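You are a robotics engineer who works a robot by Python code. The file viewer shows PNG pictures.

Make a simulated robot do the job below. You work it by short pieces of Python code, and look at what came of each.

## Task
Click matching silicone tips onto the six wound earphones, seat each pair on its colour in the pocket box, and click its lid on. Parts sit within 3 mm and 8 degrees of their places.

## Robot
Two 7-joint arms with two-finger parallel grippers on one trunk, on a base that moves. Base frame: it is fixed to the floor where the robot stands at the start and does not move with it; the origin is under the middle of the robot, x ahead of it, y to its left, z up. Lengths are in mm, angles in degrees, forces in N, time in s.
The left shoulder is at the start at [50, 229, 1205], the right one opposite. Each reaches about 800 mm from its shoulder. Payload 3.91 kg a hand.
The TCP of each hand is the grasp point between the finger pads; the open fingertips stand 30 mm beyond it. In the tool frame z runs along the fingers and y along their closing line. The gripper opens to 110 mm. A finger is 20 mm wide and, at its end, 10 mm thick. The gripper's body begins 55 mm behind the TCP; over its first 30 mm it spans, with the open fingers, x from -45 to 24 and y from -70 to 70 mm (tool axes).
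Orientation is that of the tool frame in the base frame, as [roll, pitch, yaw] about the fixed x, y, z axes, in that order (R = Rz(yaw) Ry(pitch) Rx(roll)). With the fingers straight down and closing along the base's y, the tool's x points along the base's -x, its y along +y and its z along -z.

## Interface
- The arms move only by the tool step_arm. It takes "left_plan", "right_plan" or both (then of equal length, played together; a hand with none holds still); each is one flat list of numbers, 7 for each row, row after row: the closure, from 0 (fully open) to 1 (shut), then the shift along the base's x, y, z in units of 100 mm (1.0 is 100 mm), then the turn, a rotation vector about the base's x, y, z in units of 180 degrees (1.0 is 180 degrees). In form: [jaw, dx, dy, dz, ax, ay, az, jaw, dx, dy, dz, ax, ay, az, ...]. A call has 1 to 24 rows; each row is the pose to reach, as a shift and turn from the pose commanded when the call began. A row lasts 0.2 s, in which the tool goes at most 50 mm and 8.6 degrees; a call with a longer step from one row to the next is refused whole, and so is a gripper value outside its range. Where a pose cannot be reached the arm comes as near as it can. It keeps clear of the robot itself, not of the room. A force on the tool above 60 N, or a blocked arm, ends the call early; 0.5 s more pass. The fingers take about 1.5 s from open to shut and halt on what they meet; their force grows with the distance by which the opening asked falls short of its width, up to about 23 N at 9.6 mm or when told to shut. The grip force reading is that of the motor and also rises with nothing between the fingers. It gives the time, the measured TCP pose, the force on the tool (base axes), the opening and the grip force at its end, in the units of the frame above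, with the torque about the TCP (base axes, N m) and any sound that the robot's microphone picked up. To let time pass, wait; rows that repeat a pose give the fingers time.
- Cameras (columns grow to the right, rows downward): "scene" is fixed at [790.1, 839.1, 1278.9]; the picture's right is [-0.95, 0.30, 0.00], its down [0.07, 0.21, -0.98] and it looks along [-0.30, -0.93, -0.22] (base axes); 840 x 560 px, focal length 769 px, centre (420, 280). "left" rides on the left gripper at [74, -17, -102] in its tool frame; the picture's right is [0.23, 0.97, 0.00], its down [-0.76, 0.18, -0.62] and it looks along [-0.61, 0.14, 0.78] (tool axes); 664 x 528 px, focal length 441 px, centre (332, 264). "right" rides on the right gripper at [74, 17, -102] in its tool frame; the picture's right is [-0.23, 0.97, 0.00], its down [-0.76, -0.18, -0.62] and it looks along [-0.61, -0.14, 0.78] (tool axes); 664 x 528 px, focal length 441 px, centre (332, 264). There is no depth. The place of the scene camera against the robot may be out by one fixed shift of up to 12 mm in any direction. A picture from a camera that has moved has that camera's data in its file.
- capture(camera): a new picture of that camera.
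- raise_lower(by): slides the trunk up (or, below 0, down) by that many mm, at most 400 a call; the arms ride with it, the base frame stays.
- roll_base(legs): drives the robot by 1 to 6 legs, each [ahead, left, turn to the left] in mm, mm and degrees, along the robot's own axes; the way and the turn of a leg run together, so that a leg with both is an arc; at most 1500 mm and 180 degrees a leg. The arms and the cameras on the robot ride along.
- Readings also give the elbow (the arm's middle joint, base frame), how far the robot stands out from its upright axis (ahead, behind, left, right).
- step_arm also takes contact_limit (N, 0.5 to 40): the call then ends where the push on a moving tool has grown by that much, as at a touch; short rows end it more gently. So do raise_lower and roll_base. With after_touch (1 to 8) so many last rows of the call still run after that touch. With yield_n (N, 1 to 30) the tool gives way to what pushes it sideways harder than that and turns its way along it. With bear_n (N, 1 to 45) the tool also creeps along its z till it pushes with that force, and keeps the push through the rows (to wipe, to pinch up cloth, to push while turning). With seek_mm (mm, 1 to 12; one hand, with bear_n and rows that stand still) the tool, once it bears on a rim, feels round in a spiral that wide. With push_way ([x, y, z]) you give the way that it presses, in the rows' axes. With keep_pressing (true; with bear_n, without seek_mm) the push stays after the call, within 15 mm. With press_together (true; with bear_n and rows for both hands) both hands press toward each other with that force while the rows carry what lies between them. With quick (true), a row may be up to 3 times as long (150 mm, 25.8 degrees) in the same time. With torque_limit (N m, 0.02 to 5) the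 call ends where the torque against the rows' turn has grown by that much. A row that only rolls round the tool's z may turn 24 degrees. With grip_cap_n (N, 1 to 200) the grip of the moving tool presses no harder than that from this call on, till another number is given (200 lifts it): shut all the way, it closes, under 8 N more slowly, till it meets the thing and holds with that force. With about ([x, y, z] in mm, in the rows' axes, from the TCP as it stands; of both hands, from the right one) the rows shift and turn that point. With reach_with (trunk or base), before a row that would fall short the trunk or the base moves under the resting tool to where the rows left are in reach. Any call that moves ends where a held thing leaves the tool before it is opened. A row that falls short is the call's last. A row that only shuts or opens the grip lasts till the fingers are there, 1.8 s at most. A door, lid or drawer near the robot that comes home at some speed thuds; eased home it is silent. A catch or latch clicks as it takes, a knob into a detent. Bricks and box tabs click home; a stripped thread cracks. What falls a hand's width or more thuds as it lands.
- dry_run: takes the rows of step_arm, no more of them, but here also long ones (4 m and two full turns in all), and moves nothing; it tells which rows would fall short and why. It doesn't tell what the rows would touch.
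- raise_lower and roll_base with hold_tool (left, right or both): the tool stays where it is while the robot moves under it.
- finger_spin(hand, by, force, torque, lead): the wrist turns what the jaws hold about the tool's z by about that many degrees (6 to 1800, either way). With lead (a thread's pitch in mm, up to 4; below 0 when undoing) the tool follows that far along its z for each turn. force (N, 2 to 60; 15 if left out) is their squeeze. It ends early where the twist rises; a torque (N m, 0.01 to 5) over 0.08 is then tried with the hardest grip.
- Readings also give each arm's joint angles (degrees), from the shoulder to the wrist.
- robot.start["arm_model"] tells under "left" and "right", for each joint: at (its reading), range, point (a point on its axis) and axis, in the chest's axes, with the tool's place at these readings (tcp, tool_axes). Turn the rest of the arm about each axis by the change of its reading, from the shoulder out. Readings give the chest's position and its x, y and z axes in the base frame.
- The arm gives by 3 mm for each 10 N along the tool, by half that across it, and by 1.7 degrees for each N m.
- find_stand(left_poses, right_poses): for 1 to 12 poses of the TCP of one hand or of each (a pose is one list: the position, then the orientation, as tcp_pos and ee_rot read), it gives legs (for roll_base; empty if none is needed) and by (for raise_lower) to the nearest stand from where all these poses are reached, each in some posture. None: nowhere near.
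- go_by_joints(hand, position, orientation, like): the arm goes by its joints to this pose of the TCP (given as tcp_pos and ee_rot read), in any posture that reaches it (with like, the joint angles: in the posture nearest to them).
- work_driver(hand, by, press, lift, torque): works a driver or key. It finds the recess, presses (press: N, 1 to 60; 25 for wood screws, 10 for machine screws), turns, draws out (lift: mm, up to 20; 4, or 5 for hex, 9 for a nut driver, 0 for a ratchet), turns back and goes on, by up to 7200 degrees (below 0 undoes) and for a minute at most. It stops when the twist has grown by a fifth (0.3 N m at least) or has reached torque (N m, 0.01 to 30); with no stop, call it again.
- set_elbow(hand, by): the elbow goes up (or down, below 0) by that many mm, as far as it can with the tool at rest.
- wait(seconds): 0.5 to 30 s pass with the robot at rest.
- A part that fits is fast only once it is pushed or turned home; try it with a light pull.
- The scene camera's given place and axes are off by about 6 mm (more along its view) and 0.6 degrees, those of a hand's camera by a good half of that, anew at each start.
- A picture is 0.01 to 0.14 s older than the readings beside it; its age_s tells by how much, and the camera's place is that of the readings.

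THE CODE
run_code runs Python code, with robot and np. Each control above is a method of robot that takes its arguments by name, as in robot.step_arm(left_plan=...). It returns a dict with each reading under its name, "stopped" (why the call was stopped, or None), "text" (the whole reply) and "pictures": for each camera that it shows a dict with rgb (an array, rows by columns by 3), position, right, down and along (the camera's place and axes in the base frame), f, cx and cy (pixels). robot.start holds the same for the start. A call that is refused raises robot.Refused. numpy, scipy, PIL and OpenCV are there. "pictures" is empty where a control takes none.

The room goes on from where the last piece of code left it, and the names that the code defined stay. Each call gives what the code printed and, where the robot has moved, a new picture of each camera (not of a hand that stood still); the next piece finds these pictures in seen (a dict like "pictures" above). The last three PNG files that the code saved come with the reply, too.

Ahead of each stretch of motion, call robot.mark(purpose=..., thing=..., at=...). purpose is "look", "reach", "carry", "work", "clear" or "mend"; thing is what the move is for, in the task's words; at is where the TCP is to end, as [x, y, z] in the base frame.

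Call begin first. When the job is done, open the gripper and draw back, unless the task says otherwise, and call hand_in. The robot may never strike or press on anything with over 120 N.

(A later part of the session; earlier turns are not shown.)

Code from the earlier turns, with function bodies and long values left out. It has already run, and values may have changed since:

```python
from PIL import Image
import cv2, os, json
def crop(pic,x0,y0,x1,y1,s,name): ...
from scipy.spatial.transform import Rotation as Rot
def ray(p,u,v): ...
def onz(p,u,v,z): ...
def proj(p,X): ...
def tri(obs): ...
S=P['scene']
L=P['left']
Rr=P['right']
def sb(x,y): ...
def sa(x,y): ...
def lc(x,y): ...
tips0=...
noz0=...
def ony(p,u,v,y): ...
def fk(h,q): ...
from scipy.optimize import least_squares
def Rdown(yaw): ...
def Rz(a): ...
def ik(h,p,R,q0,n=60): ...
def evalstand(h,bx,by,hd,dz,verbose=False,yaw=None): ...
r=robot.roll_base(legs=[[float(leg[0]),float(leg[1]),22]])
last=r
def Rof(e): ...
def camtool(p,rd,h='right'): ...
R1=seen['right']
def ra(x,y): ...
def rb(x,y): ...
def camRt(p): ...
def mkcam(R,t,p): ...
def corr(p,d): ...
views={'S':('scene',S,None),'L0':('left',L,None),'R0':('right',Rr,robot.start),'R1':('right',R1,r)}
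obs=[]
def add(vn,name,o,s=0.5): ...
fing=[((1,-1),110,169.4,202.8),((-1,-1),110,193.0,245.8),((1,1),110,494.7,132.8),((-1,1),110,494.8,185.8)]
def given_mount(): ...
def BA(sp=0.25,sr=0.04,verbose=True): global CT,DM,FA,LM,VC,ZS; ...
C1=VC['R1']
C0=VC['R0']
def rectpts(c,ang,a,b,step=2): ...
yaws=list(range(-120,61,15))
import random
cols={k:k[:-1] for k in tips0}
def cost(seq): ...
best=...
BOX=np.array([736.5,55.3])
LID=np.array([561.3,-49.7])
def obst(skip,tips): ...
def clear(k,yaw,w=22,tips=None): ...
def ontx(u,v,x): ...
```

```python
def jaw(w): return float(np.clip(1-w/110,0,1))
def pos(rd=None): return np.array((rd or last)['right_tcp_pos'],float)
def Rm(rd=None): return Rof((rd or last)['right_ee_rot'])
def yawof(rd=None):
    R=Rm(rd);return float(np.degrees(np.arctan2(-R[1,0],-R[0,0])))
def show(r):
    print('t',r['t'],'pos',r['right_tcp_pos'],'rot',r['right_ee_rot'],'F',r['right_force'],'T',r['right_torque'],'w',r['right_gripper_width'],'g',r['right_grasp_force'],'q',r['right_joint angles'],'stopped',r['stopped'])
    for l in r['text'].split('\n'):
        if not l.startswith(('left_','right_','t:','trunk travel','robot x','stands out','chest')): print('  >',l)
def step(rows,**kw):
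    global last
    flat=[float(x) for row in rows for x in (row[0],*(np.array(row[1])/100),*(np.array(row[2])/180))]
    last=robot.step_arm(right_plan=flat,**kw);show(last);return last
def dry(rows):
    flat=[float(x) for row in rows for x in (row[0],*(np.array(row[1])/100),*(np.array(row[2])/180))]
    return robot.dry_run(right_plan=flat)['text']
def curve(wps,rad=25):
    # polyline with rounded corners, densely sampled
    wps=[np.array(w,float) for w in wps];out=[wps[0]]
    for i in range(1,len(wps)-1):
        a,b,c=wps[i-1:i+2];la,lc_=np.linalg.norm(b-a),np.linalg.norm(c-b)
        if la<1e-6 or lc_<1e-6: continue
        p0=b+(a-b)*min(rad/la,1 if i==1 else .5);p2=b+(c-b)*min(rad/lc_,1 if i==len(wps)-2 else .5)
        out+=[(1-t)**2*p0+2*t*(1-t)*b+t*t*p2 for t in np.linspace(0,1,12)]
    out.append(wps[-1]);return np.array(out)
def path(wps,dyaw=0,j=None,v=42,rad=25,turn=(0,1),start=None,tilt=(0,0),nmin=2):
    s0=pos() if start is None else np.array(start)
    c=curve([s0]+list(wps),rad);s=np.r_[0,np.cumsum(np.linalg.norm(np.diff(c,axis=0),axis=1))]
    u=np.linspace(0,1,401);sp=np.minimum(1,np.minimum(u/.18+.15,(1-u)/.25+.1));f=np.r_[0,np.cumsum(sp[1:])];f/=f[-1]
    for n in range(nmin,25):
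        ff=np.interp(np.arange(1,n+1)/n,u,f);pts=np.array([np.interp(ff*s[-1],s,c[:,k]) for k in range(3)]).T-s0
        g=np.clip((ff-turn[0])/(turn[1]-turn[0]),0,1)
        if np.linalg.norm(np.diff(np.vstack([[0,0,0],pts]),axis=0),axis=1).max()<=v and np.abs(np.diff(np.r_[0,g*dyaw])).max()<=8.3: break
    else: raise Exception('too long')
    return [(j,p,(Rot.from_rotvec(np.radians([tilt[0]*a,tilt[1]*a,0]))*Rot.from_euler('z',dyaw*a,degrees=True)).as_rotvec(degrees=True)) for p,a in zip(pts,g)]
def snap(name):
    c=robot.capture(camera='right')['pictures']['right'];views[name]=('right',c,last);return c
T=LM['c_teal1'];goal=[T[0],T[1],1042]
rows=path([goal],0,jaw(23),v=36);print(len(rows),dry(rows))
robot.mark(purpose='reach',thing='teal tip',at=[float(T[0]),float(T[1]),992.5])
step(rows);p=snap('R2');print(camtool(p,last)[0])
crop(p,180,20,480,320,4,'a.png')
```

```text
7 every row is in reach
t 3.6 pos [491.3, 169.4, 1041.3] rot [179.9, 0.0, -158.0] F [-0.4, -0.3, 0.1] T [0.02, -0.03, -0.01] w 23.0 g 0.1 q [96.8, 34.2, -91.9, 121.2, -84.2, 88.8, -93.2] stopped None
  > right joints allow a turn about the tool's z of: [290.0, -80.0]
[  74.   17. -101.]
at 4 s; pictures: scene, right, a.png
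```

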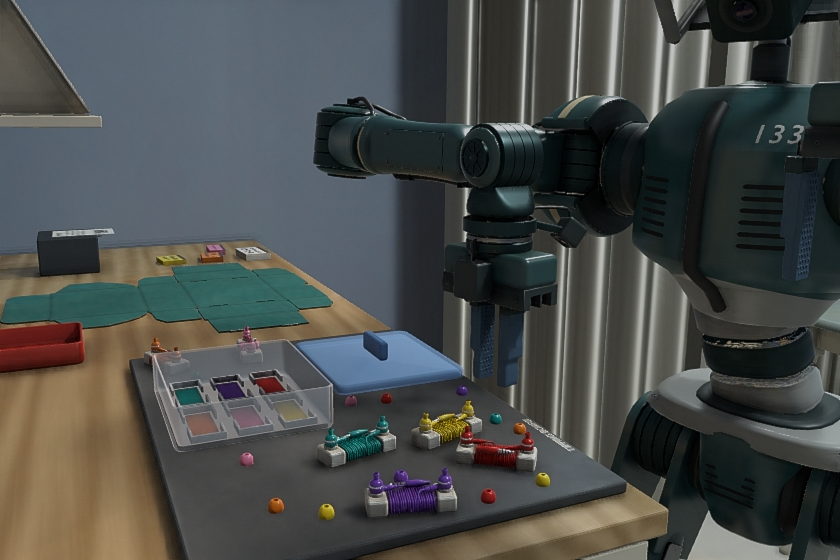

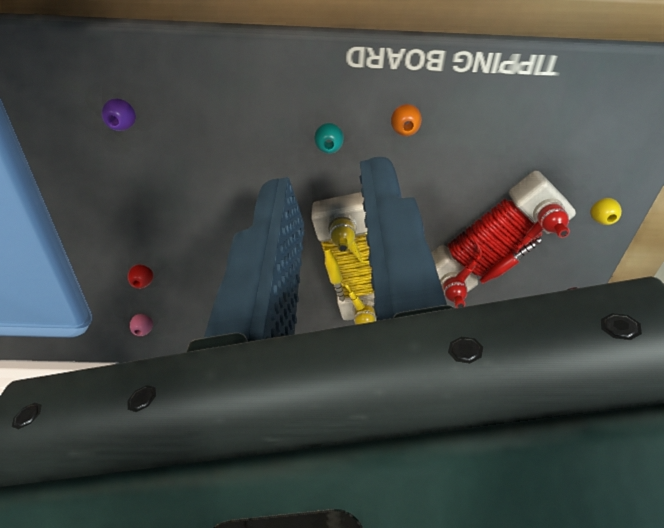

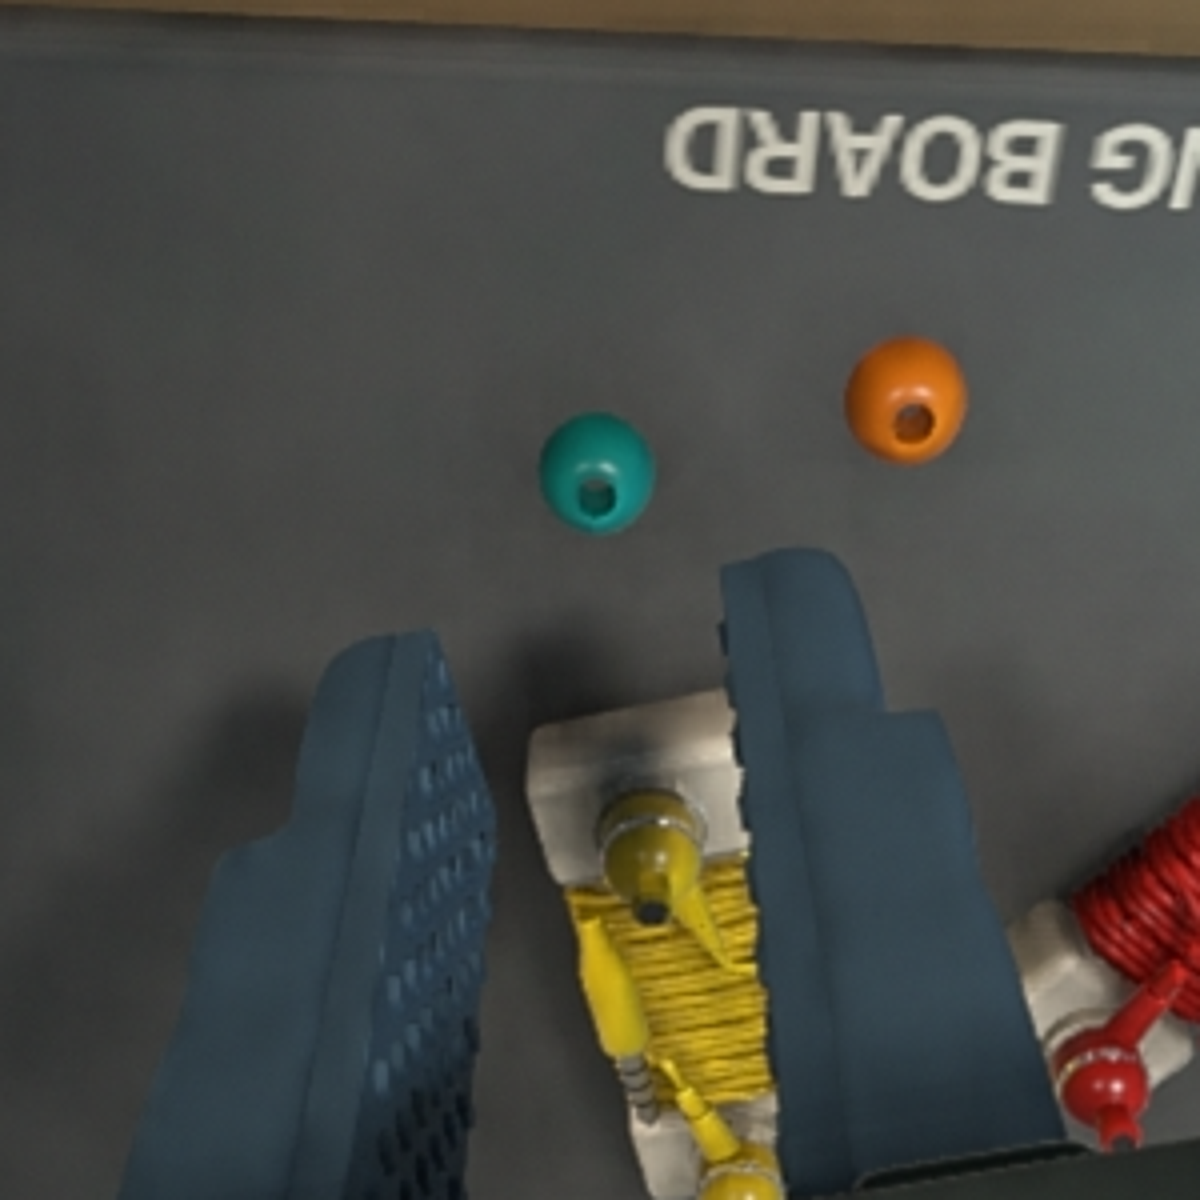

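```python
from scipy import ndimage as ndi
from PIL import ImageDraw
def edgepts(p,c,rad,n=48):
    # sub-pixel outline of a coloured blob on grey, by chroma (pixel centres at +0.5)
    im=p['rgb'].astype(float);ch=im-im.mean(2,keepdims=True)
    g=lambda uv:np.stack([ndi.map_coordinates(ch[...,k],[uv[...,1]-.5,uv[...,0]-.5],order=1,mode='nearest') for k in range(3)],-1)
    out=[];rs=np.arange(0.6*rad,1.5*rad+1.5,.1)
    for a in np.arange(n)*2*np.pi/n:
        d=np.array([np.cos(a),np.sin(a)]);pr=g(c+rs[:,None]*d)
        dirc=pr[0]-pr[-1];m=pr@dirc/np.linalg.norm(dirc)
        gr=-np.gradient(ndi.gaussian_filter1d(m,4));i=gr.argmax();w=np.clip(gr-0.5*gr[i],0,None)*(abs(np.arange(len(rs))-i)<15)
        out.append(c+d*(w@rs)/w.sum())
    return np.array(out)
def blob(p,c,rad):
    c=np.array(c,float)
    for it in range(3):
        e=edgepts(p,c,rad);(x,y),(a,b),an=cv2.fitEllipse(e.astype(np.float32));c=np.array([x,y]);rad=(a+b)/4
    return c,a,b,e
def mosaic(p,cs,name,h=20,s=10,marks=None,ncol=4):
    ims=[]
    for i,c in enumerate(cs):
        x0,y0=int(c[0])-h,int(c[1])-h
        im=Image.fromarray(p['rgb']).crop((x0,y0,x0+2*h,y0+2*h)).resize((2*h*s,2*h*s),Image.BICUBIC);d=ImageDraw.Draw(im);d.text((2,2),f'{x0},{y0}',fill='white')
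        if marks is not None:
            for m in np.reshape(marks[i],(-1,2)):
                x,y=(m-[x0,y0])*s;d.ellipse((x-1.5,y-1.5,x+1.5,y+1.5),fill='white')
        ims.append(im)
    nc=min(ncol,len(ims));W=Image.new('RGB',(2*h*s*nc,2*h*s*((len(ims)+nc-1)//nc)))
    for i,im in enumerate(ims):W.paste(im,(2*h*s*(i%nc),2*h*s*(i//nc)))
    W.save(name)
C2=corr(p,DM['right']);cs=[];ms=[];E={}
for k in ('teal1','or1','pur1','yel1','red1','pink1'):
    X=LM['c_'+k];c0=proj(C2,X);dist=(X-C2['position'])@C2['along']
    c,a,b,e=blob(p,c0,6.2*441/dist);print(k,c0,c,round(a*dist/441.4,2),round(b*dist/441.4,2));cs.append(c);ms.append(e);E['R2',k]=e
for k in ('yelB','redB'):
    c=proj(C2,LM['n_'+k]);cs.append(c);ms.append(c);print(k,c)
mosaic(p,cs,'a.png',marks=ms)
```

```text
teal1 [330.1 139. ] [329.3 138.2] 11.71 12.35
or1 [406.4 120.2] [406.5 120. ] 12.06 12.76
pur1 [117.1 112. ] [118.5 114.8] 12.41 14.05
yel1 [605.5 209.6] [606.7 211.6] 12.26 14.25
red1 [140.9 274.8] [140.2 276.5] 12.23 13.38
pink1 [141.9 323.5] [141.  325.2] 12.68 13.66
yelB [342.7 245.5]
redB [561.9 230.3]
at 4 s; pictures: a.png
```

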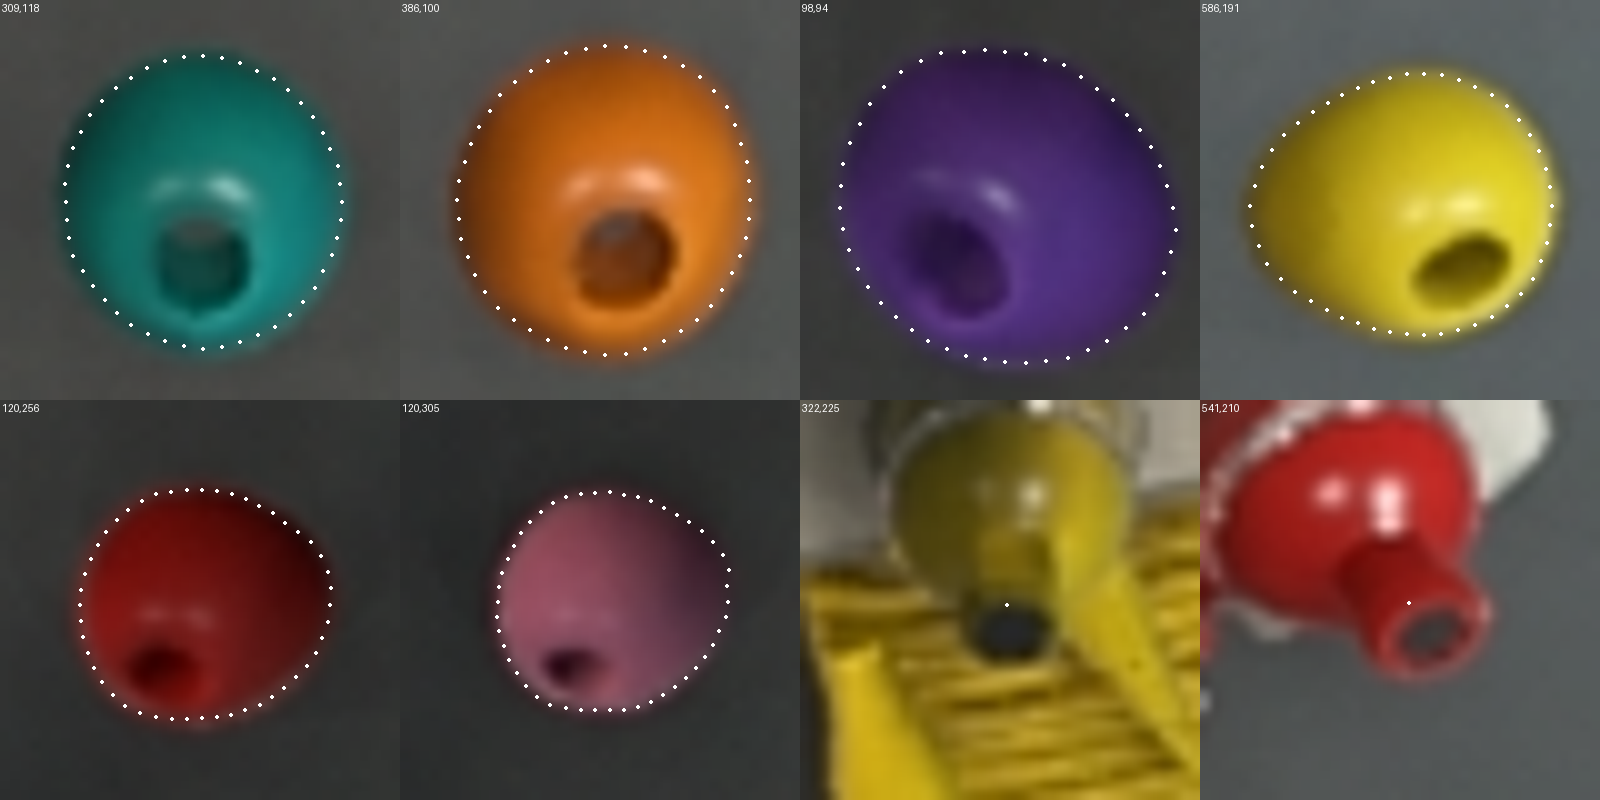

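```python
def BA(sp=0.25,sr=0.04,verbose=True):
    global DM,ZS,CT,VC,FA
    key=lambda n:('n' if n[0]=='n' else 'c')+n[1:]
    names=sorted({key(o[1]) for o in obs});vs=[v for v in views if any(o[0]==v for o in obs)]
    gm,_=given_mount()
    Z0={'c':966.,'n':995.,'h':971.}
    x0=[np.r_[DM['scene'],DM['left'],DM['right']],[Z0['c'],Z0['n'],Z0['h'],9.5],np.zeros(6*len(vs))]
    for n in names:
        o=[o for o in obs if key(o[1])==n][-1]; x0.append(onz(views[o[0]][1],o[2],o[3],Z0[o[1][0]])[:2])
    x0=np.concatenate(x0);ci={'scene':0,'left':6,'right':12};zi={'c':18,'n':19,'h':20};b=22+6*len(vs);ni={n:i for i,n in enumerate(names)}
    byv={}
    for vn in vs:
        O=[o for o in obs if o[0]==vn]
        byv[vn]=(np.array([[b+2*ni[key(o[1])],b+2*ni[key(o[1])]+1,zi[o[1][0]]] for o in O]),np.array([o[2:4] for o in O]),np.array([o[4] for o in O])[:,None],camRt(views[vn][1]))
    def cams(x):
        C={}
        for i,vn in enumerate(vs):
            d=x[ci[views[vn][0]]:ci[views[vn][0]]+6]+x[22+6*i:28+6*i];R,t=byv[vn][3]
            C[vn]=mkcam(R@cv2.Rodrigues(np.radians(d[3:6]))[0],t+R@d[:3],views[vn][1])
        return C
    def res(x,parts=False):
        C=cams(x);out=[((proj(C[vn],x[byv[vn][0]])-byv[vn][1])/byv[vn][2]).ravel() for vn in vs]
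        ct=corr(gm,x[12:18])
        fr=np.concatenate([(proj(ct,[sx*x[21],sy*w/2,30])-[u,v])/1.0 for (sx,sy),w,u,v in fing])
        if parts: return out,fr
        pr=[x[0:6]/[6,6,6,.5,.5,.5],x[6:12]/[2.5,2.5,2.5,.3,.3,.3],x[12:18]/[2.5,2.5,2.5,.3,.3,.3],[(x[21]-9.5)/1,(x[20]-972)/20],(x[22:b].reshape(-1,6)/[sp,sp,sp,sr,sr,sr]).ravel()]
        return np.concatenate(out+[fr]+pr)
    s=least_squares(res,x0,loss='soft_l1',f_scale=2,x_scale='jac',max_nfev=30);x=s.x
    DM={k:x[i:i+6] for k,i in ci.items()};ZS={k:x[i] for k,i in zi.items()};CT=corr(gm,DM['right']);VC=cams(x);FA=x[21]
    LM.update({n:np.array([*x[b+2*i:b+2*i+2],ZS[n[0]]]) for n,i in ni.items()})
    if verbose:
        with np.printoptions(precision=2):
            print('cost',round(s.cost,1),'DM',DM['right'],'Z',{k:round(float(v),2) for k,v in ZS.items()},'FA',round(FA,2),'CT',CT['position'])
            o,fr=res(x,True);print('rms',{v:round(float(np.sqrt((a**2).mean())),2) for v,a in zip(vs,o)},'fing',fr)
            print('viewcorr',x[22:b].reshape(-1,6)[-3:])
for k,uv in dict(teal1=(329.3,144.4),or1=(408.5,126.0),pur1=(113.5,120.6),yel1=(612.1,218.1),red1=(136.4,283.3),pink1=(137.4,331.7)).items():
    add('R2','h_'+k,(0,*uv),0.4); c=cv2.fitEllipse(E['R2',k].astype(np.float32))[0]; add('R2','c_'+k,(0,*c),0.8)
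add('R2','n_yelB',(0,342.8,248.1),.4);add('R2','n_redB',(0,564.2,233.3),.4)
for k,o in dict(yel1=ra(1013,76),red2=ra(965,443),pur2=ra(588,708),yel2=ra(688,1045),or2=ra(553,1166),pink2=ra(138,1164),red1=rb(752,117),pink1=rb(746,334)).items(): add('R1','h_'+k,o,.4)
for k,o in dict(teal1=lc(226,300),or1=lc(407,271),yel1=lc(958,500),red2=lc(950,720)).items(): add('L0','h_'+k,o,.4)
add('R0','h_pur1',(Rr,250+1215/4,70+150/4),.4)
for k,o in dict(yel1=sb(1217,520),red2=sb(944,599),yel2=sb(134,677),or1=sb(1100,268),teal1=sb(980,219),pur2=sb(506,507),red1=sb(434,120),pur1=sb(810,80)).items(): add('S','h_'+k,o,.8)
fing+=[((1,-1),23,180+432/4,20+630/4),((1,1),23,180+720/4,20+567/4)]
BA()
for n in LM: print(n,LM[n])
print(given_mount()[1])
```

```text
cost 30.0 DM [ 0.58  1.88 -2.13 -0.07  0.06  0.18] Z {'c': 966.76, 'n': 994.55, 'h': 972.07} FA 9.55 CT [  73.68   17.66 -102.92]
rms {'S': 0.34, 'L0': 0.44, 'R0': 1.01, 'R1': 0.41, 'R2': 0.51} fing [ 0.07  0.27 -0.36  0.46  0.01 -0.21  0.17 -0.04  1.88 -0.52 -2.3   0.53]
viewcorr [[ 0.26  0.25 -0.04 -0.03  0.04  0.03]
 [-0.14  0.05 -0.2   0.01 -0.04  0.  ]
 [-0.04 -0.44  0.21  0.03 -0.   -0.03]]
c_or1 [477.6 198.9 966.8]
c_or2 [725.5 280.9 966.8]
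c_pink1 [617.7  77.8 966.8]
c_pink2 [738.9 189.8 966.8]
c_pur1 [493.3  82.6 966.8]
c_pur2 [618.1 262.9 966.8]
c_red1 [580.   81.6 966.8]
c_red2 [560.4 315.7 966.8]
c_teal1 [490.1 168.8 966.8]
c_teal2 [773.4 -53.  966.8]
c_yel1 [505.7 303.4 966.8]
c_yel2 [689.6 302.  966.8]
n_orB [793.1 -83.9 994.5]
n_purA [650.7 304.4 994.5]
n_purB [596.5 312.9 994.5]
n_redA [549.9 240.1 994.5]
n_redB [504.  268.9 994.5]
n_tealA [666.5 210.  994.5]
n_tealB [615.6 193.7 994.5]
n_yelA [575.6 200.3 994.5]
n_yelB [525.3 179.9 994.5]
n_orA [ 818.3 -131.8  993.8]
n_pinkA [ 707.  -154.5  993.8]
n_pinkB [ 707.  -100.5  993.8]
[[  74.5   17.   -99.1]
 [  73.4   17.3 -100.2]
 [  74.    17.  -101. ]]
at 4 s; pictures: none, as the robot has not moved
```

```python
fing=[(s,w+1.4,u,v) for s,w,u,v in fing]
BA(sp=0.15,sr=0.03)
def tipprof(pr):
    zb,R,z0,a=pr[:4];zs=np.linspace(zb,0,14);return zs,R*np.sqrt(np.clip(1-((zs-z0)/a)**2,0.01,1))
ANG=np.linspace(0,2*np.pi,48,endpoint=False);DIRS=np.array([np.cos(ANG),np.sin(ANG)])
def tippts(top,pr,R=np.eye(3)):
    zs,rs=tipprof(pr);return (np.stack([np.outer(rs,DIRS[0]),np.outer(rs,DIRS[1]),np.outer(zs,np.ones(48))],-1).reshape(-1,3))@R.T+top
def sildist(C,top,pr,e,R=np.eye(3)):
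    h=(proj(C,tippts(top,pr,R))@DIRS).max(0);return (e@DIRS-h).max(1)
ks=('teal1','or1','pur1','yel1','red1','pink1')
hob={o[1][2:]:np.array(o[2:4]) for o in obs if o[0]=='R2' and o[1][0]=='h'}
def f(x):
    out=[]
    for i,k in enumerate(ks):
        top=np.r_[x[4+2*i:6+2*i],ZS['h']];out+=[sildist(VC['R2'],top,x[:4],E['R2',k]),2*(proj(VC['R2'],top)-hob[k])]
    return np.concatenate(out)
s=least_squares(f,np.r_[-10,6,-8,9,np.concatenate([LM['c_'+k][:2] for k in ks])]);PR=s.x[:4]
np.set_printoptions(precision=2);print(PR,np.sqrt((s.fun**2).mean()),s.x[4:].reshape(-1,2)-[LM['c_'+k][:2] for k in ks]);print(tipprof(PR),ZS)
def truetcp(p):
    Rc,tc_=camRt(corr(p,DM['right']));Rt,tt=camRt(CT);R=Rc@Rt.T;return tc_-R@tt,R
t,R=truetcp(p);print(t,Rot.from_matrix(R).as_euler('xyz',degrees=True))
crop(L,200,170,320,205,10,'a.png');crop(p,335,30,575,90,6,'b.png');crop(S,510,405,590,460,12,'c.png')
```

```text
cost 30.4 DM [ 0.63  2.11 -4.13 -0.1   0.04  0.21] Z {'c': 968.78, 'n': 996.56, 'h': 974.1} FA 9.67 CT [  74.72   17.95 -104.62]
rms {'S': 0.34, 'L0': 0.47, 'R0': 1.29, 'R1': 0.46, 'R2': 0.56} fing [ 0.17  0.39 -0.25  0.52 -0.08 -0.23  0.12 -0.11  0.31 -0.11 -0.69  0.22]
viewcorr [[ 0.12  0.12 -0.02 -0.03  0.04  0.03]
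 [-0.09  0.03 -0.09  0.   -0.04 -0.  ]
 [ 0.   -0.21  0.1   0.03  0.   -0.02]]
[-8.36  5.87 -6.17  7.49] 0.28258406269319974 [[-0.02 -0.06]
 [-0.01  0.03]
 [ 0.04 -0.02]
 [ 0.11  0.23]
 [ 0.21 -0.09]
 [ 0.11  0.01]]
(array([-8.36, -7.72, -7.08, -6.43, -5.79, -5.15, -4.5 , -3.86, -3.22, -2.57, -1.93, -1.29, -0.64,  0.  ]), array([5.62, 5.75, 5.83, 5.87, 5.86, 5.82, 5.72, 5.58, 5.39, 5.15, 4.84, 4.45, 3.96, 3.33])) {'c': np.float64(968.776343697369), 'n': np.float64(996.5556001588869), 'h': np.float64(974.0992537869325)}
[ 491.31  169.27 1042.18] [ 179.93   -0.02 -157.97]
at 4 s; pictures: a.png, b.png, c.png
```

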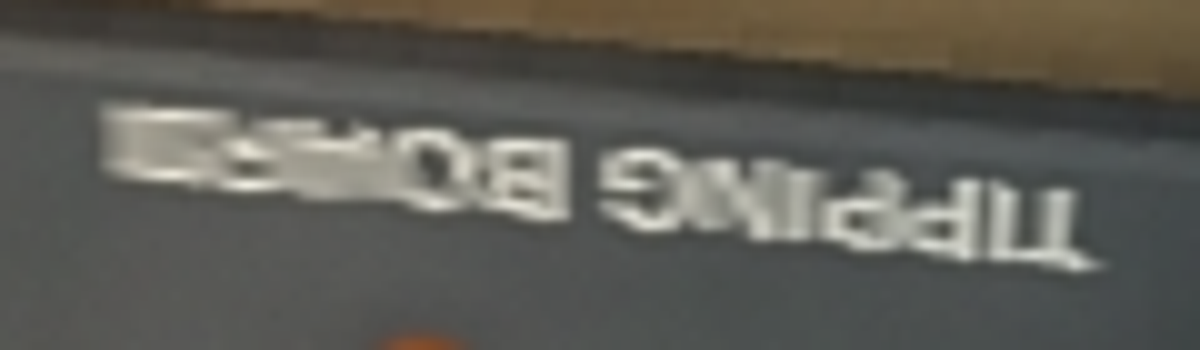

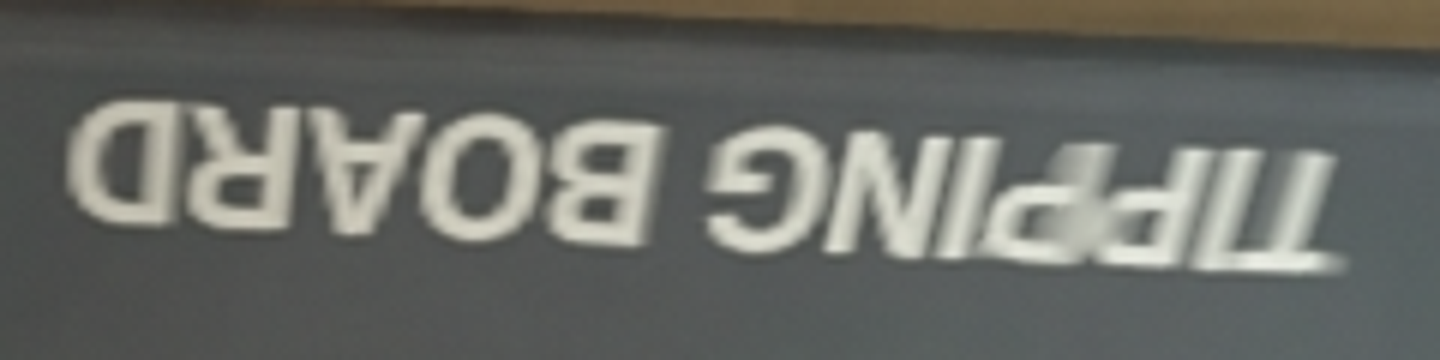

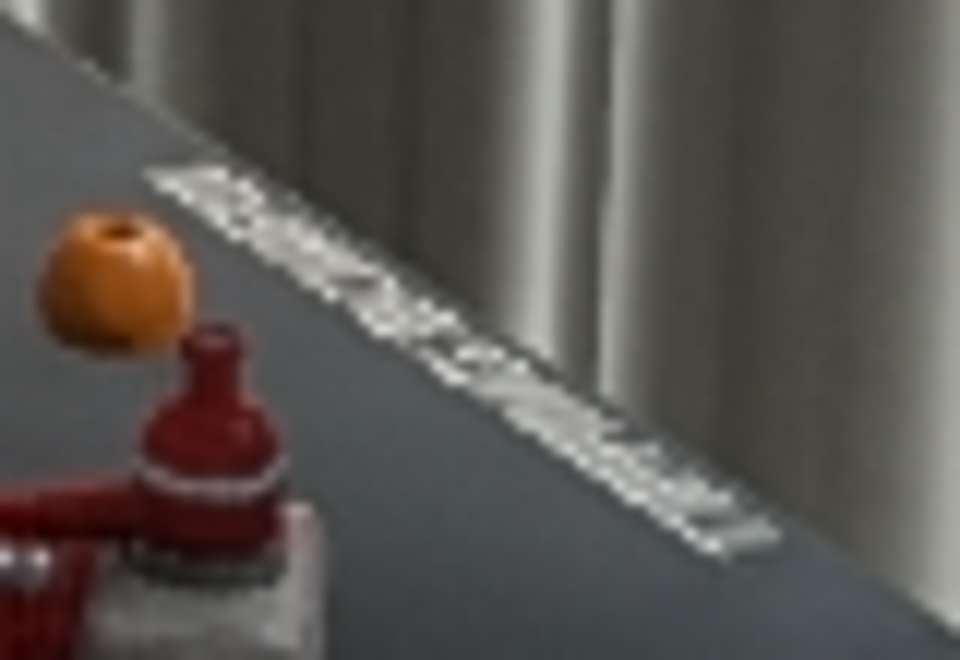

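```python
cur=t.copy()
T=LM['c_teal1'];print(T)
rows=path([[T[0],T[1],1020],[T[0],T[1],1000]],0,jaw(23),v=20,start=cur);print(len(rows))
step(rows);p=snap('R3');cur,Rc=truetcp(p);print(cur)
crop(p,230,100,430,300,6,'a.png')
```

```text
[489.25 168.7  968.78]
3
t 4.6 pos [488.5, 167.9, 1000.1] rot [179.9, -0.1, -158.0] F [-0.9, -0.2, 0.3] T [0.01, 0.02, 0.01] w 23.0 g 0.1 q [92.2, 34.0, -95.5, 121.9, -90.6, 85.5, -92.2] stopped None
  > right joints allow a turn about the tool's z of: [260.0, -80.0]
[488.43 169.55 999.43]
at 5 s; pictures: scene, right, a.png
```

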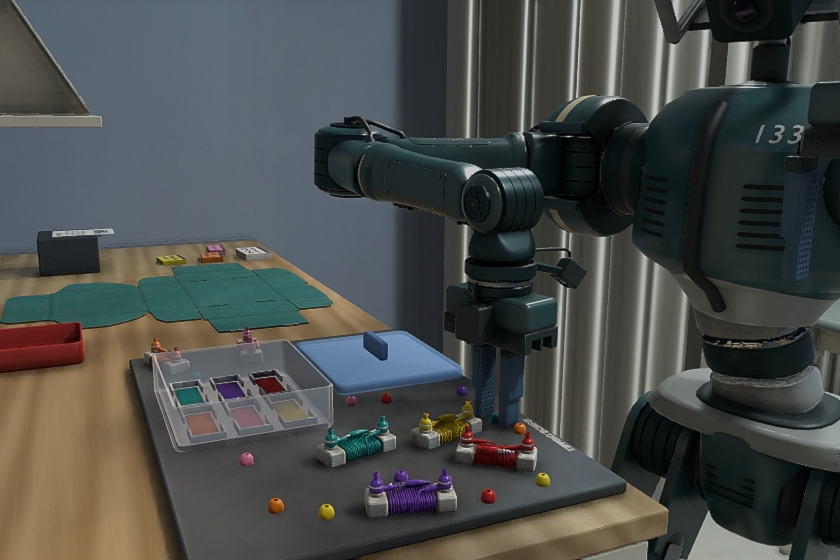

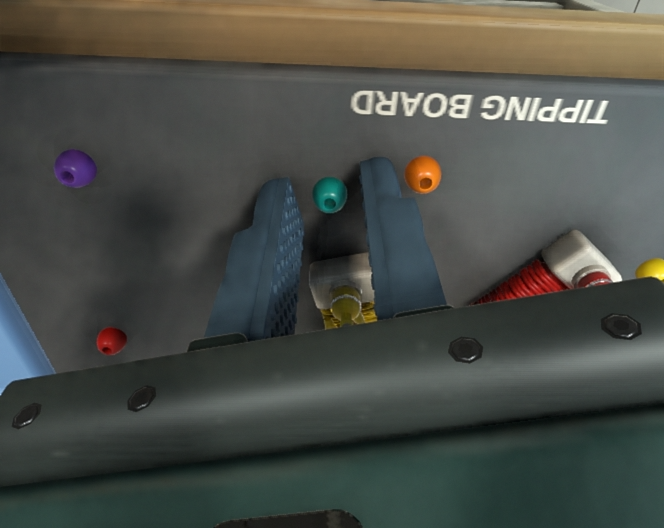

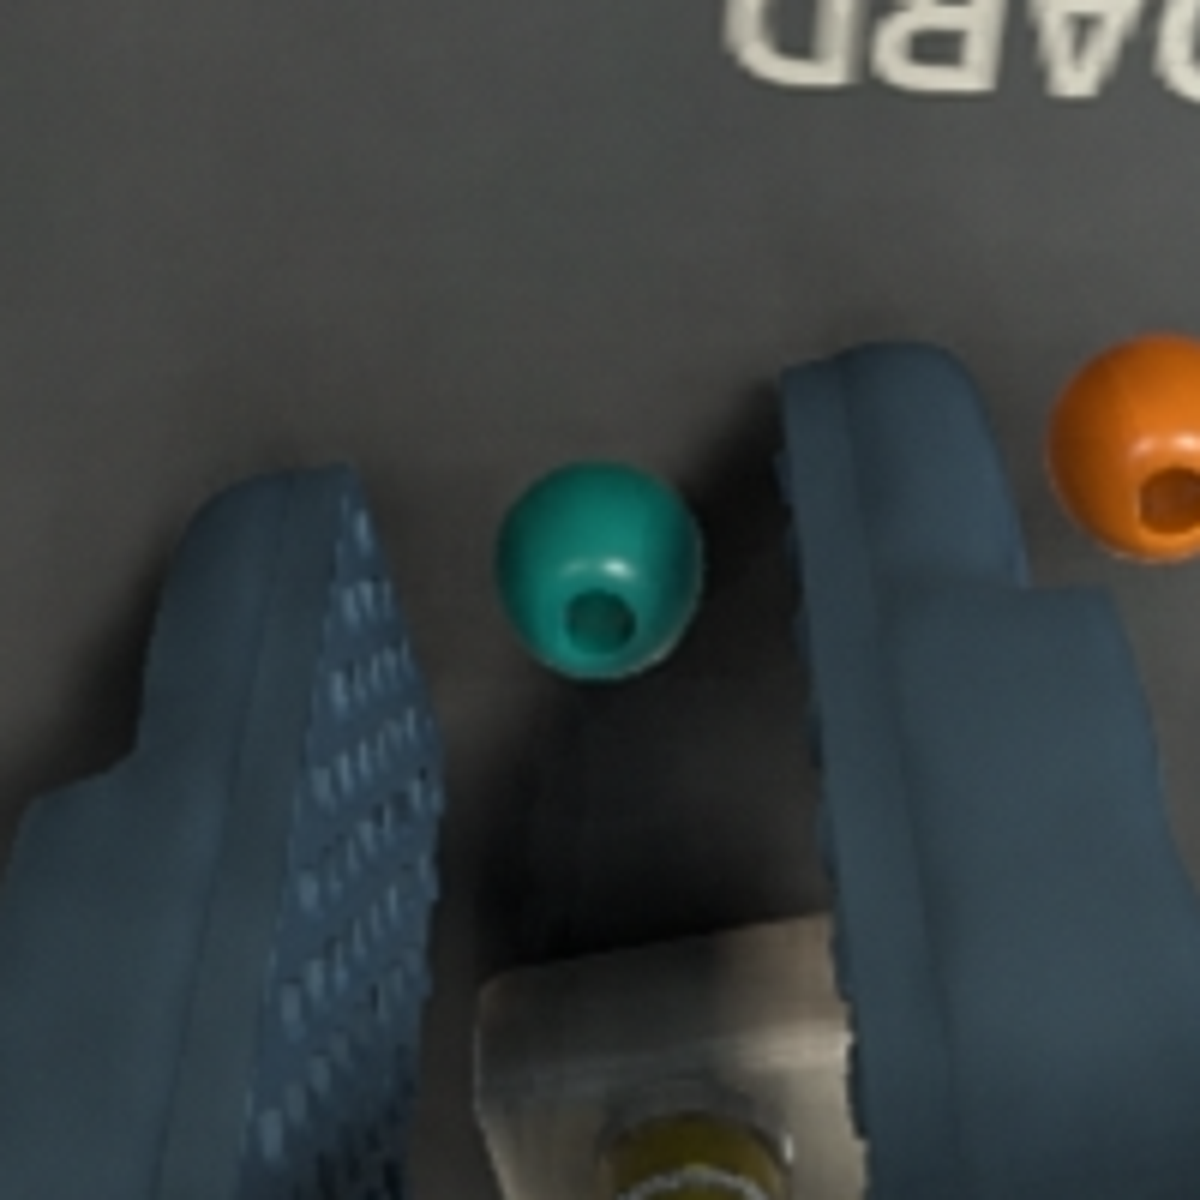

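```python
def fittip(p,k,C=None,save=None):
    C=C or corr(p,DM['right']);X=LM['c_'+k].copy();X[2]=ZS['c'];c0=proj(C,X);dist=(X-C['position'])@C['along']
    c,a,b,e=blob(p,c0,6.0*441/dist)
    s=least_squares(lambda x:sildist(C,np.r_[x,ZS['h']],PR,e),onz(C,*c,ZS['c'])[:2],loss='soft_l1',f_scale=.3)
    top=np.r_[s.x,ZS['h']];return top,proj(C,top),e,np.sqrt((s.fun**2).mean())
cs=[];ms=[]
for k in ('teal1','or1','pur1','red1'):
    top,uv,e,rms=fittip(p,k);print(k,top,top[:2]-LM['c_'+k][:2],uv,rms);cs.append(e.mean(0));ms.append(np.vstack([e,uv]));add('R3','h_'+k,(0,*uv),.3)
mosaic(p,cs,'a.png',h=25,s=8,marks=ms)
BA(sp=0.6,sr=0.08)
print(given_mount()[1])
```

```text
teal1 [489.23 169.57 974.1 ] [-0.02  0.87] [329.79 203.6 ] 0.3391490487523679
or1 [476.68 199.62 974.1 ] [-0.07  0.81] [425.83 183.03] 0.25097261185083475
pur1 [492.34  83.79 974.1 ] [0.07 1.24] [ 67.44 176.8 ] 0.30391887410510576
red1 [578.84  82.8  974.1 ] [-0.15  1.29] [106.78 350.12] 0.22388833634223657
cost 22.9 DM [ 0.13  2.15 -4.17 -0.11  0.08  0.16] Z {'c': 968.77, 'n': 996.47, 'h': 974.06} FA 9.65 CT [  74.71   17.82 -104.49]
rms {'S': 0.34, 'L0': 0.43, 'R0': 0.69, 'R1': 0.36, 'R2': 0.47, 'R3': 0.16} fing [ 0.03  0.06 -0.48  0.18  0.21 -0.    0.27  0.05  0.37 -0.24 -0.53  0.2 ]
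viewcorr [[-0.01  0.   -0.21  0.03 -0.02  0.  ]
 [ 0.16 -0.49  0.52  0.01  0.02 -0.06]
 [-0.61 -0.16 -0.16  0.01 -0.05  0.02]]
[[  74.47   17.03  -99.1 ]
 [  73.42   17.33 -100.17]
 [  73.98   17.02 -100.97]
 [  73.52   18.59  -99.34]]
at 5 s; pictures: a.png
```

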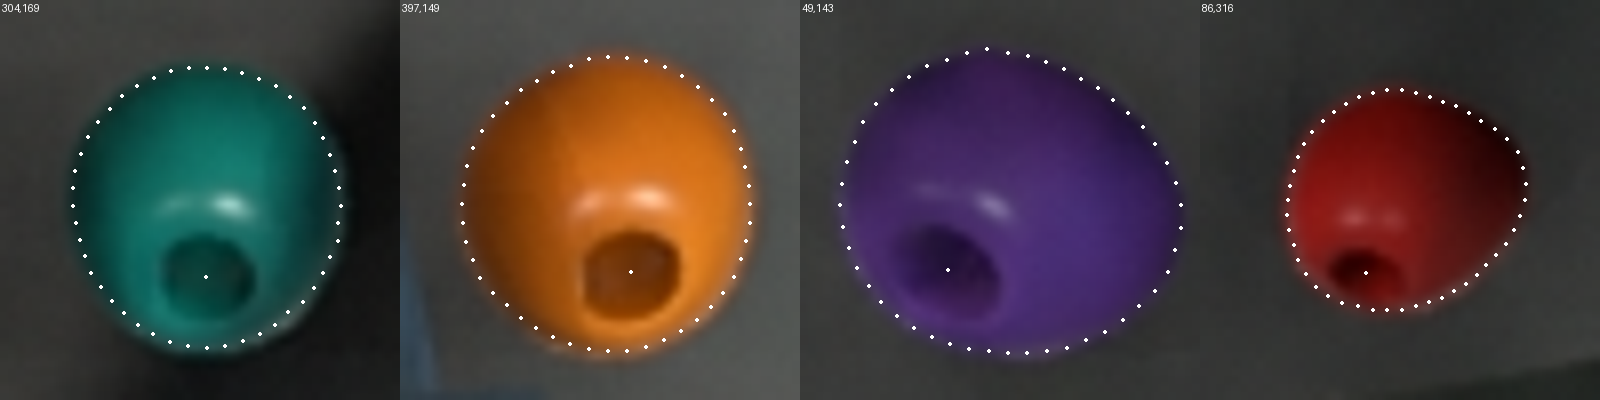

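```python
rows=[(jaw(21),np.array([0,0,-0.8*i]),np.zeros(3)) for i in range(1,12)]
step(rows,contact_limit=2);p=snap('R4');print(truetcp(p)[0])
c,a,b,e=blob(p,proj(CT,[0,0,25]),17)
s=least_squares(lambda x:sildist(CT,x,PR,e,np.diag([-1,1,-1.])),[0,0,21.]);print(s.x,np.sqrt((s.fun**2).mean()))
crop(p,230,100,430,300,6,'a.png')
```

```text
t 6.3 pos [489.6, 168.2, 996.3] rot [179.9, 0.0, -158.0] F [-0.4, 0.0, -0.1] T [-0.03, 0.04, -0.01] w 20.9 g 0.0 q [91.9, 34.1, -95.7, 121.8, -91.1, 85.3, -92.4] stopped stopped in row 6 (right hand): the force on the tool changed by as much as was asked; the commanded pose now lies on the row's line, as far along as the tool got
  > right joints allow a turn about the tool's z of: [260.0, -80.0]
  > stopped in row 6 (right hand): the force on the tool changed by as much as was asked; the commanded pose now lies on the row's line, as far along as the tool got
[487.79 168.38 997.42]
[-1.04 -0.09 23.63] 0.32696844810350273
at 7 s; pictures: scene, a.png
```

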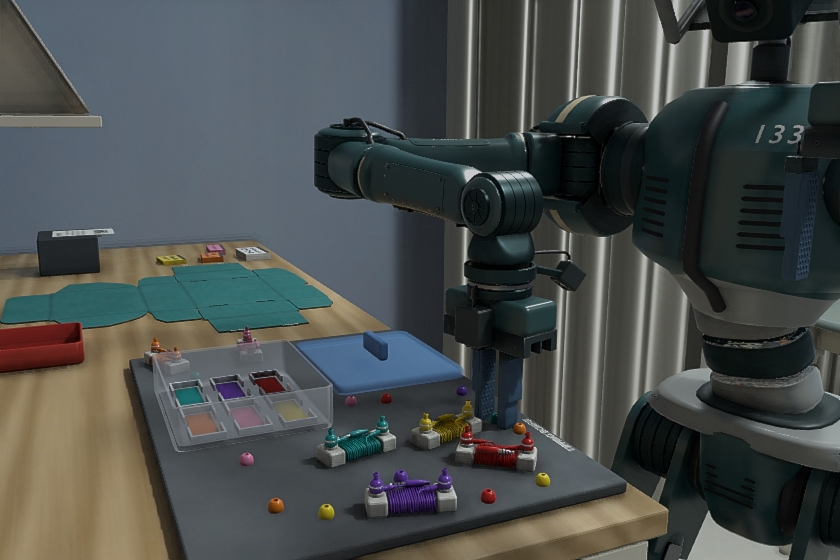

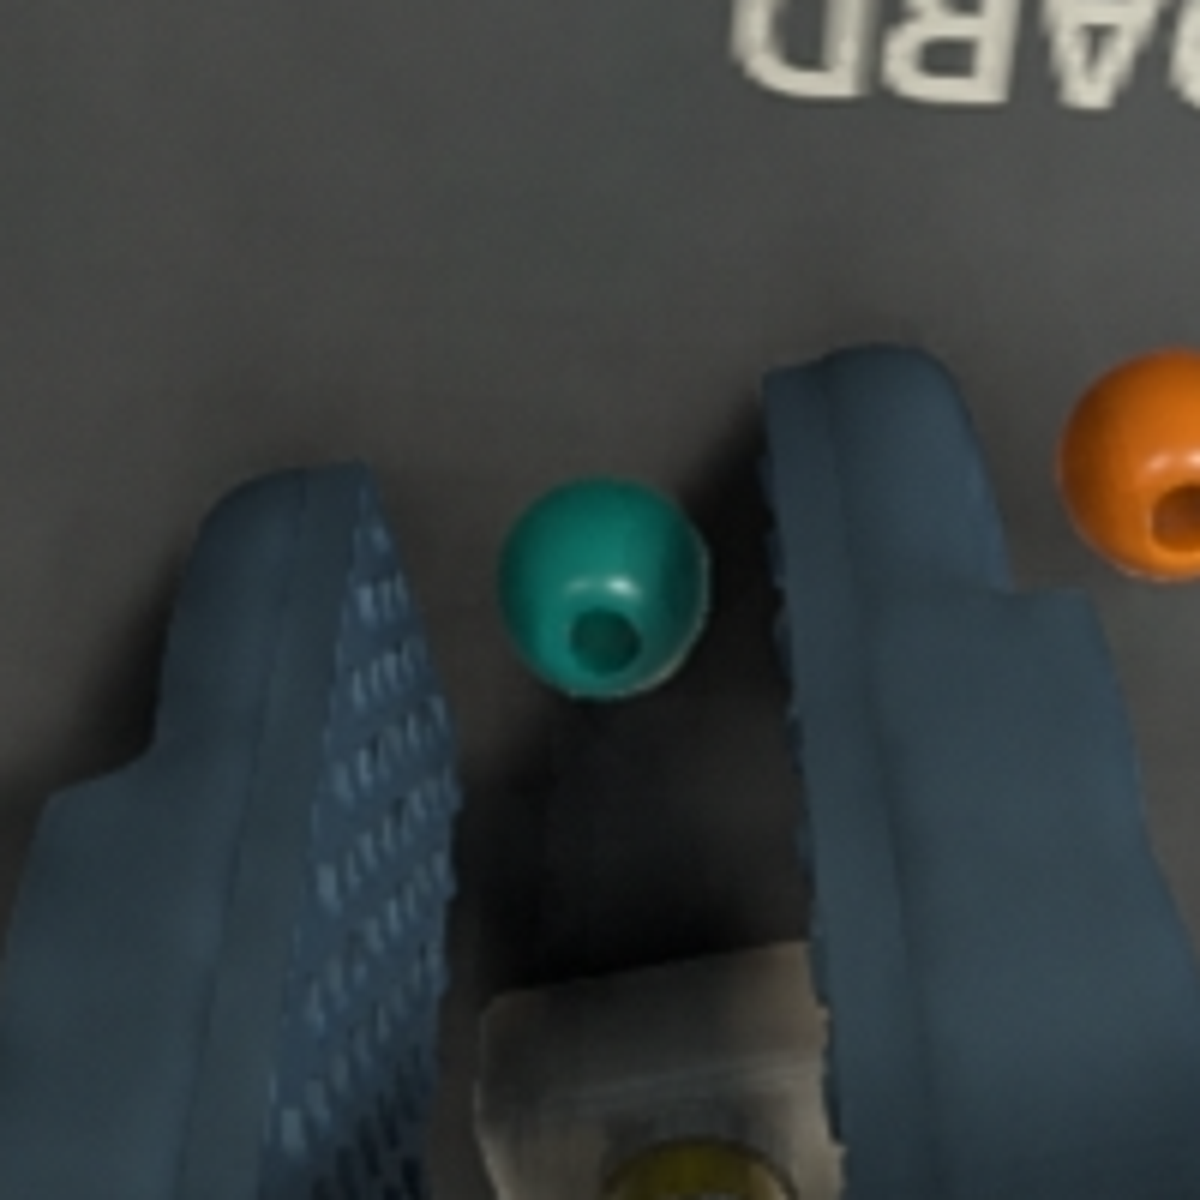

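```python
Z3=np.zeros(3)
step([(1,Z3,Z3)],grip_cap_n=14);p=snap('R5');print(truetcp(p)[0])
crop(p,270,140,390,260,10,'a.png')
```

```text
t 7.5 pos [489.5, 168.2, 996.4] rot [179.9, -0.1, -157.9] F [-0.5, 0.7, 0.3] T [-0.01, -0.02, 0.01] w 11.1 g 13.8 q [91.9, 34.1, -95.7, 121.8, -91.0, 85.3, -92.4] stopped None
  > right joints allow a turn about the tool's z of: [260.0, -80.0]
[487.79 168.37 997.52]
at 8 s; pictures: scene, right, a.png
```

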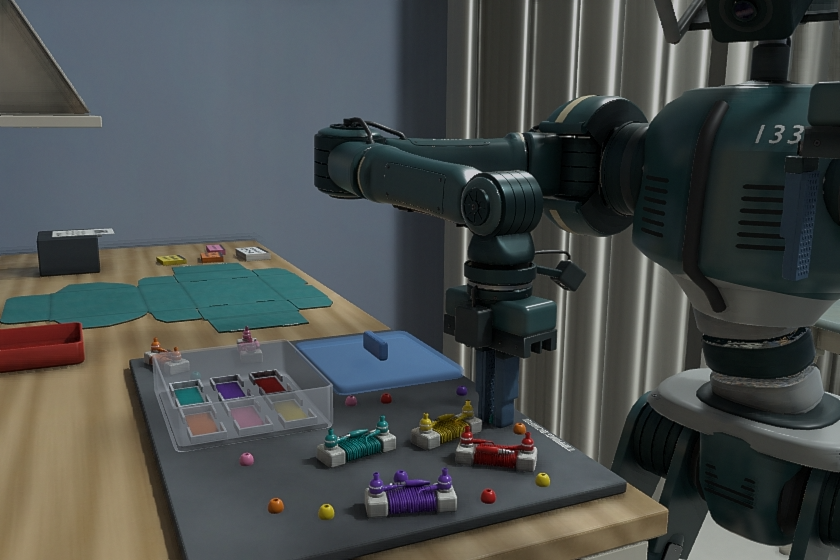

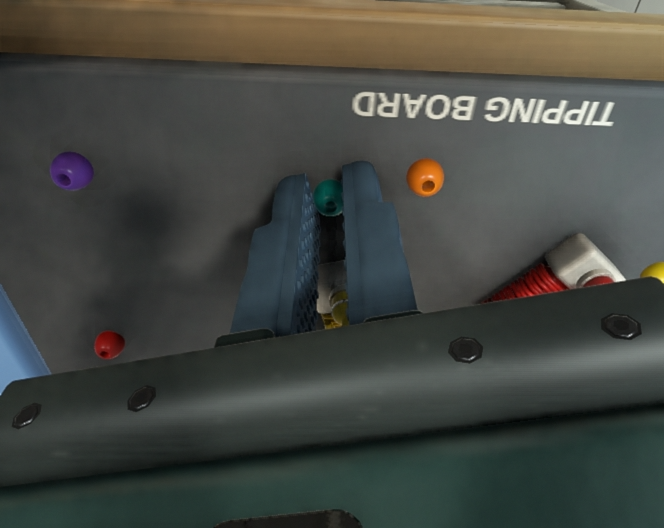

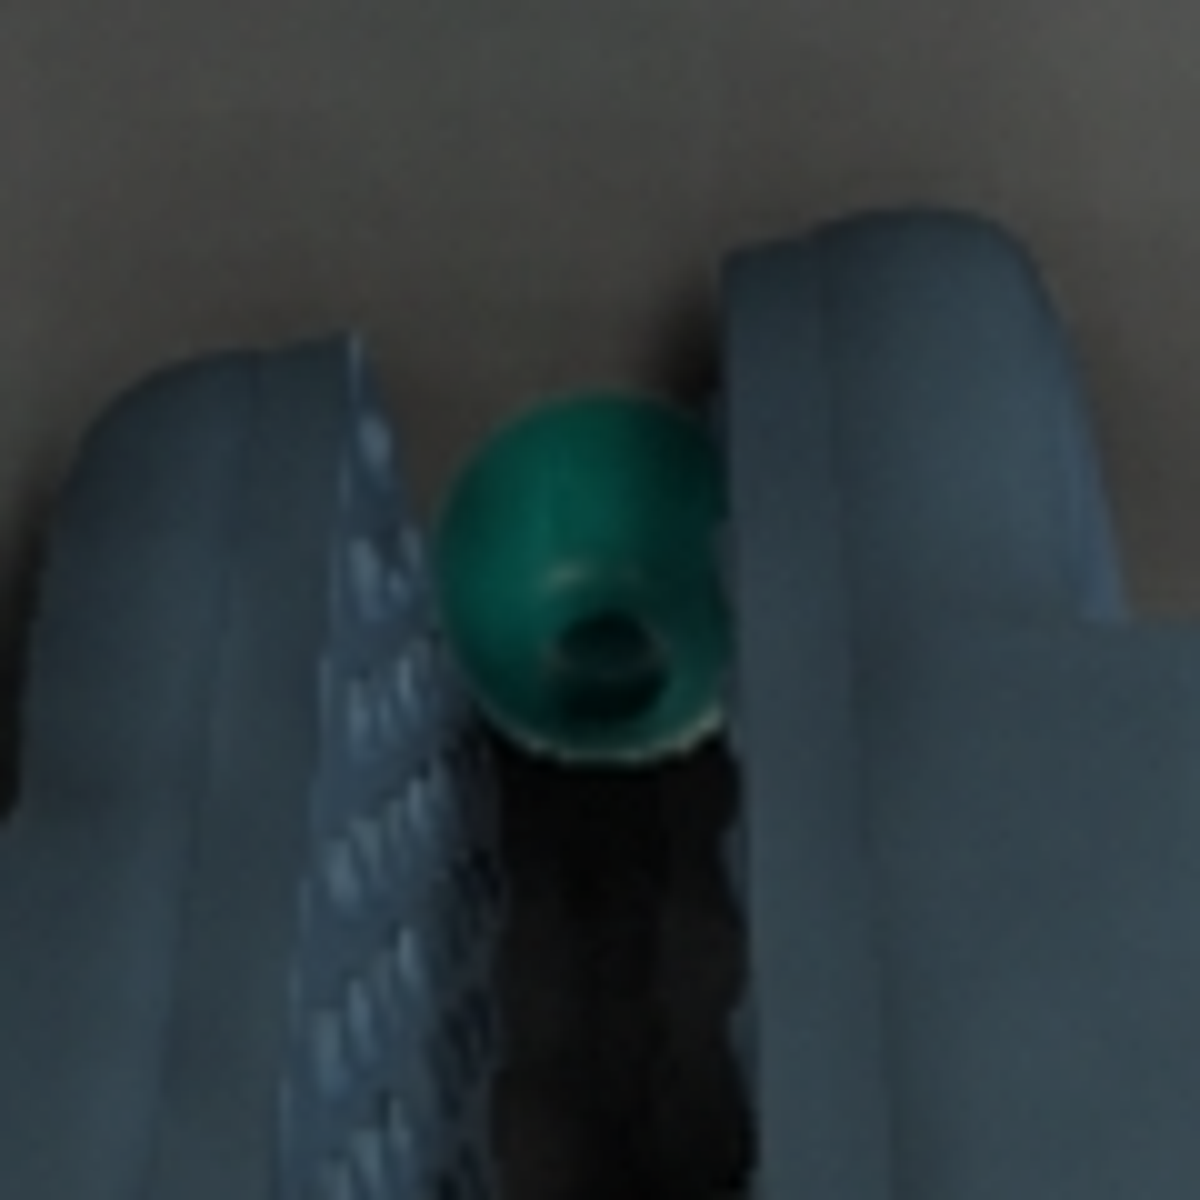

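```python
def intool(u,v,z): 
    o,d=ray(CT,u,v);return o+d*(z-o[2])/d[2]
def est(p): return (truetcp(p)[0]+pos())/2
print(intool(330.6,206.7,22.9))
cur=np.array([488.9,168.5,996.9]);N=LM['n_tealB']
rows=path([[cur[0],cur[1],1056],[N[0],N[1],1056],[N[0],N[1],1046]],0,1,v=38,start=cur,rad=30);print(len(rows),dry(rows))
robot.mark(purpose='carry',thing='teal tip',at=[float(N[0]),float(N[1]),1022])
step(rows);p=snap('R6');print(truetcp(p)[0],est(p),N)
print(proj(corr(p,DM['right']),N))
crop(p,270,120,390,240,10,'a.png')
```

```text
[-0.63  0.01 22.9 ]
6 every row is in reach
t 9.2 pos [615.1, 192.8, 1044.7] rot [179.9, -0.1, -157.9] F [0.4, 0.0, 0.1] T [0.03, -0.02, 0.01] w 11.1 g 12.9 q [94.6, 31.1, -90.9, 94.7, -85.9, 91.3, -116.5] stopped None
  > right joints allow a turn about the tool's z of: [290.0, -50.0]
[ 613.16  194.43 1046.31] [ 614.13  193.62 1045.5 ] [614.58 193.45 996.47]
[327.17 171.51]
at 9 s; pictures: scene, right, a.png
```

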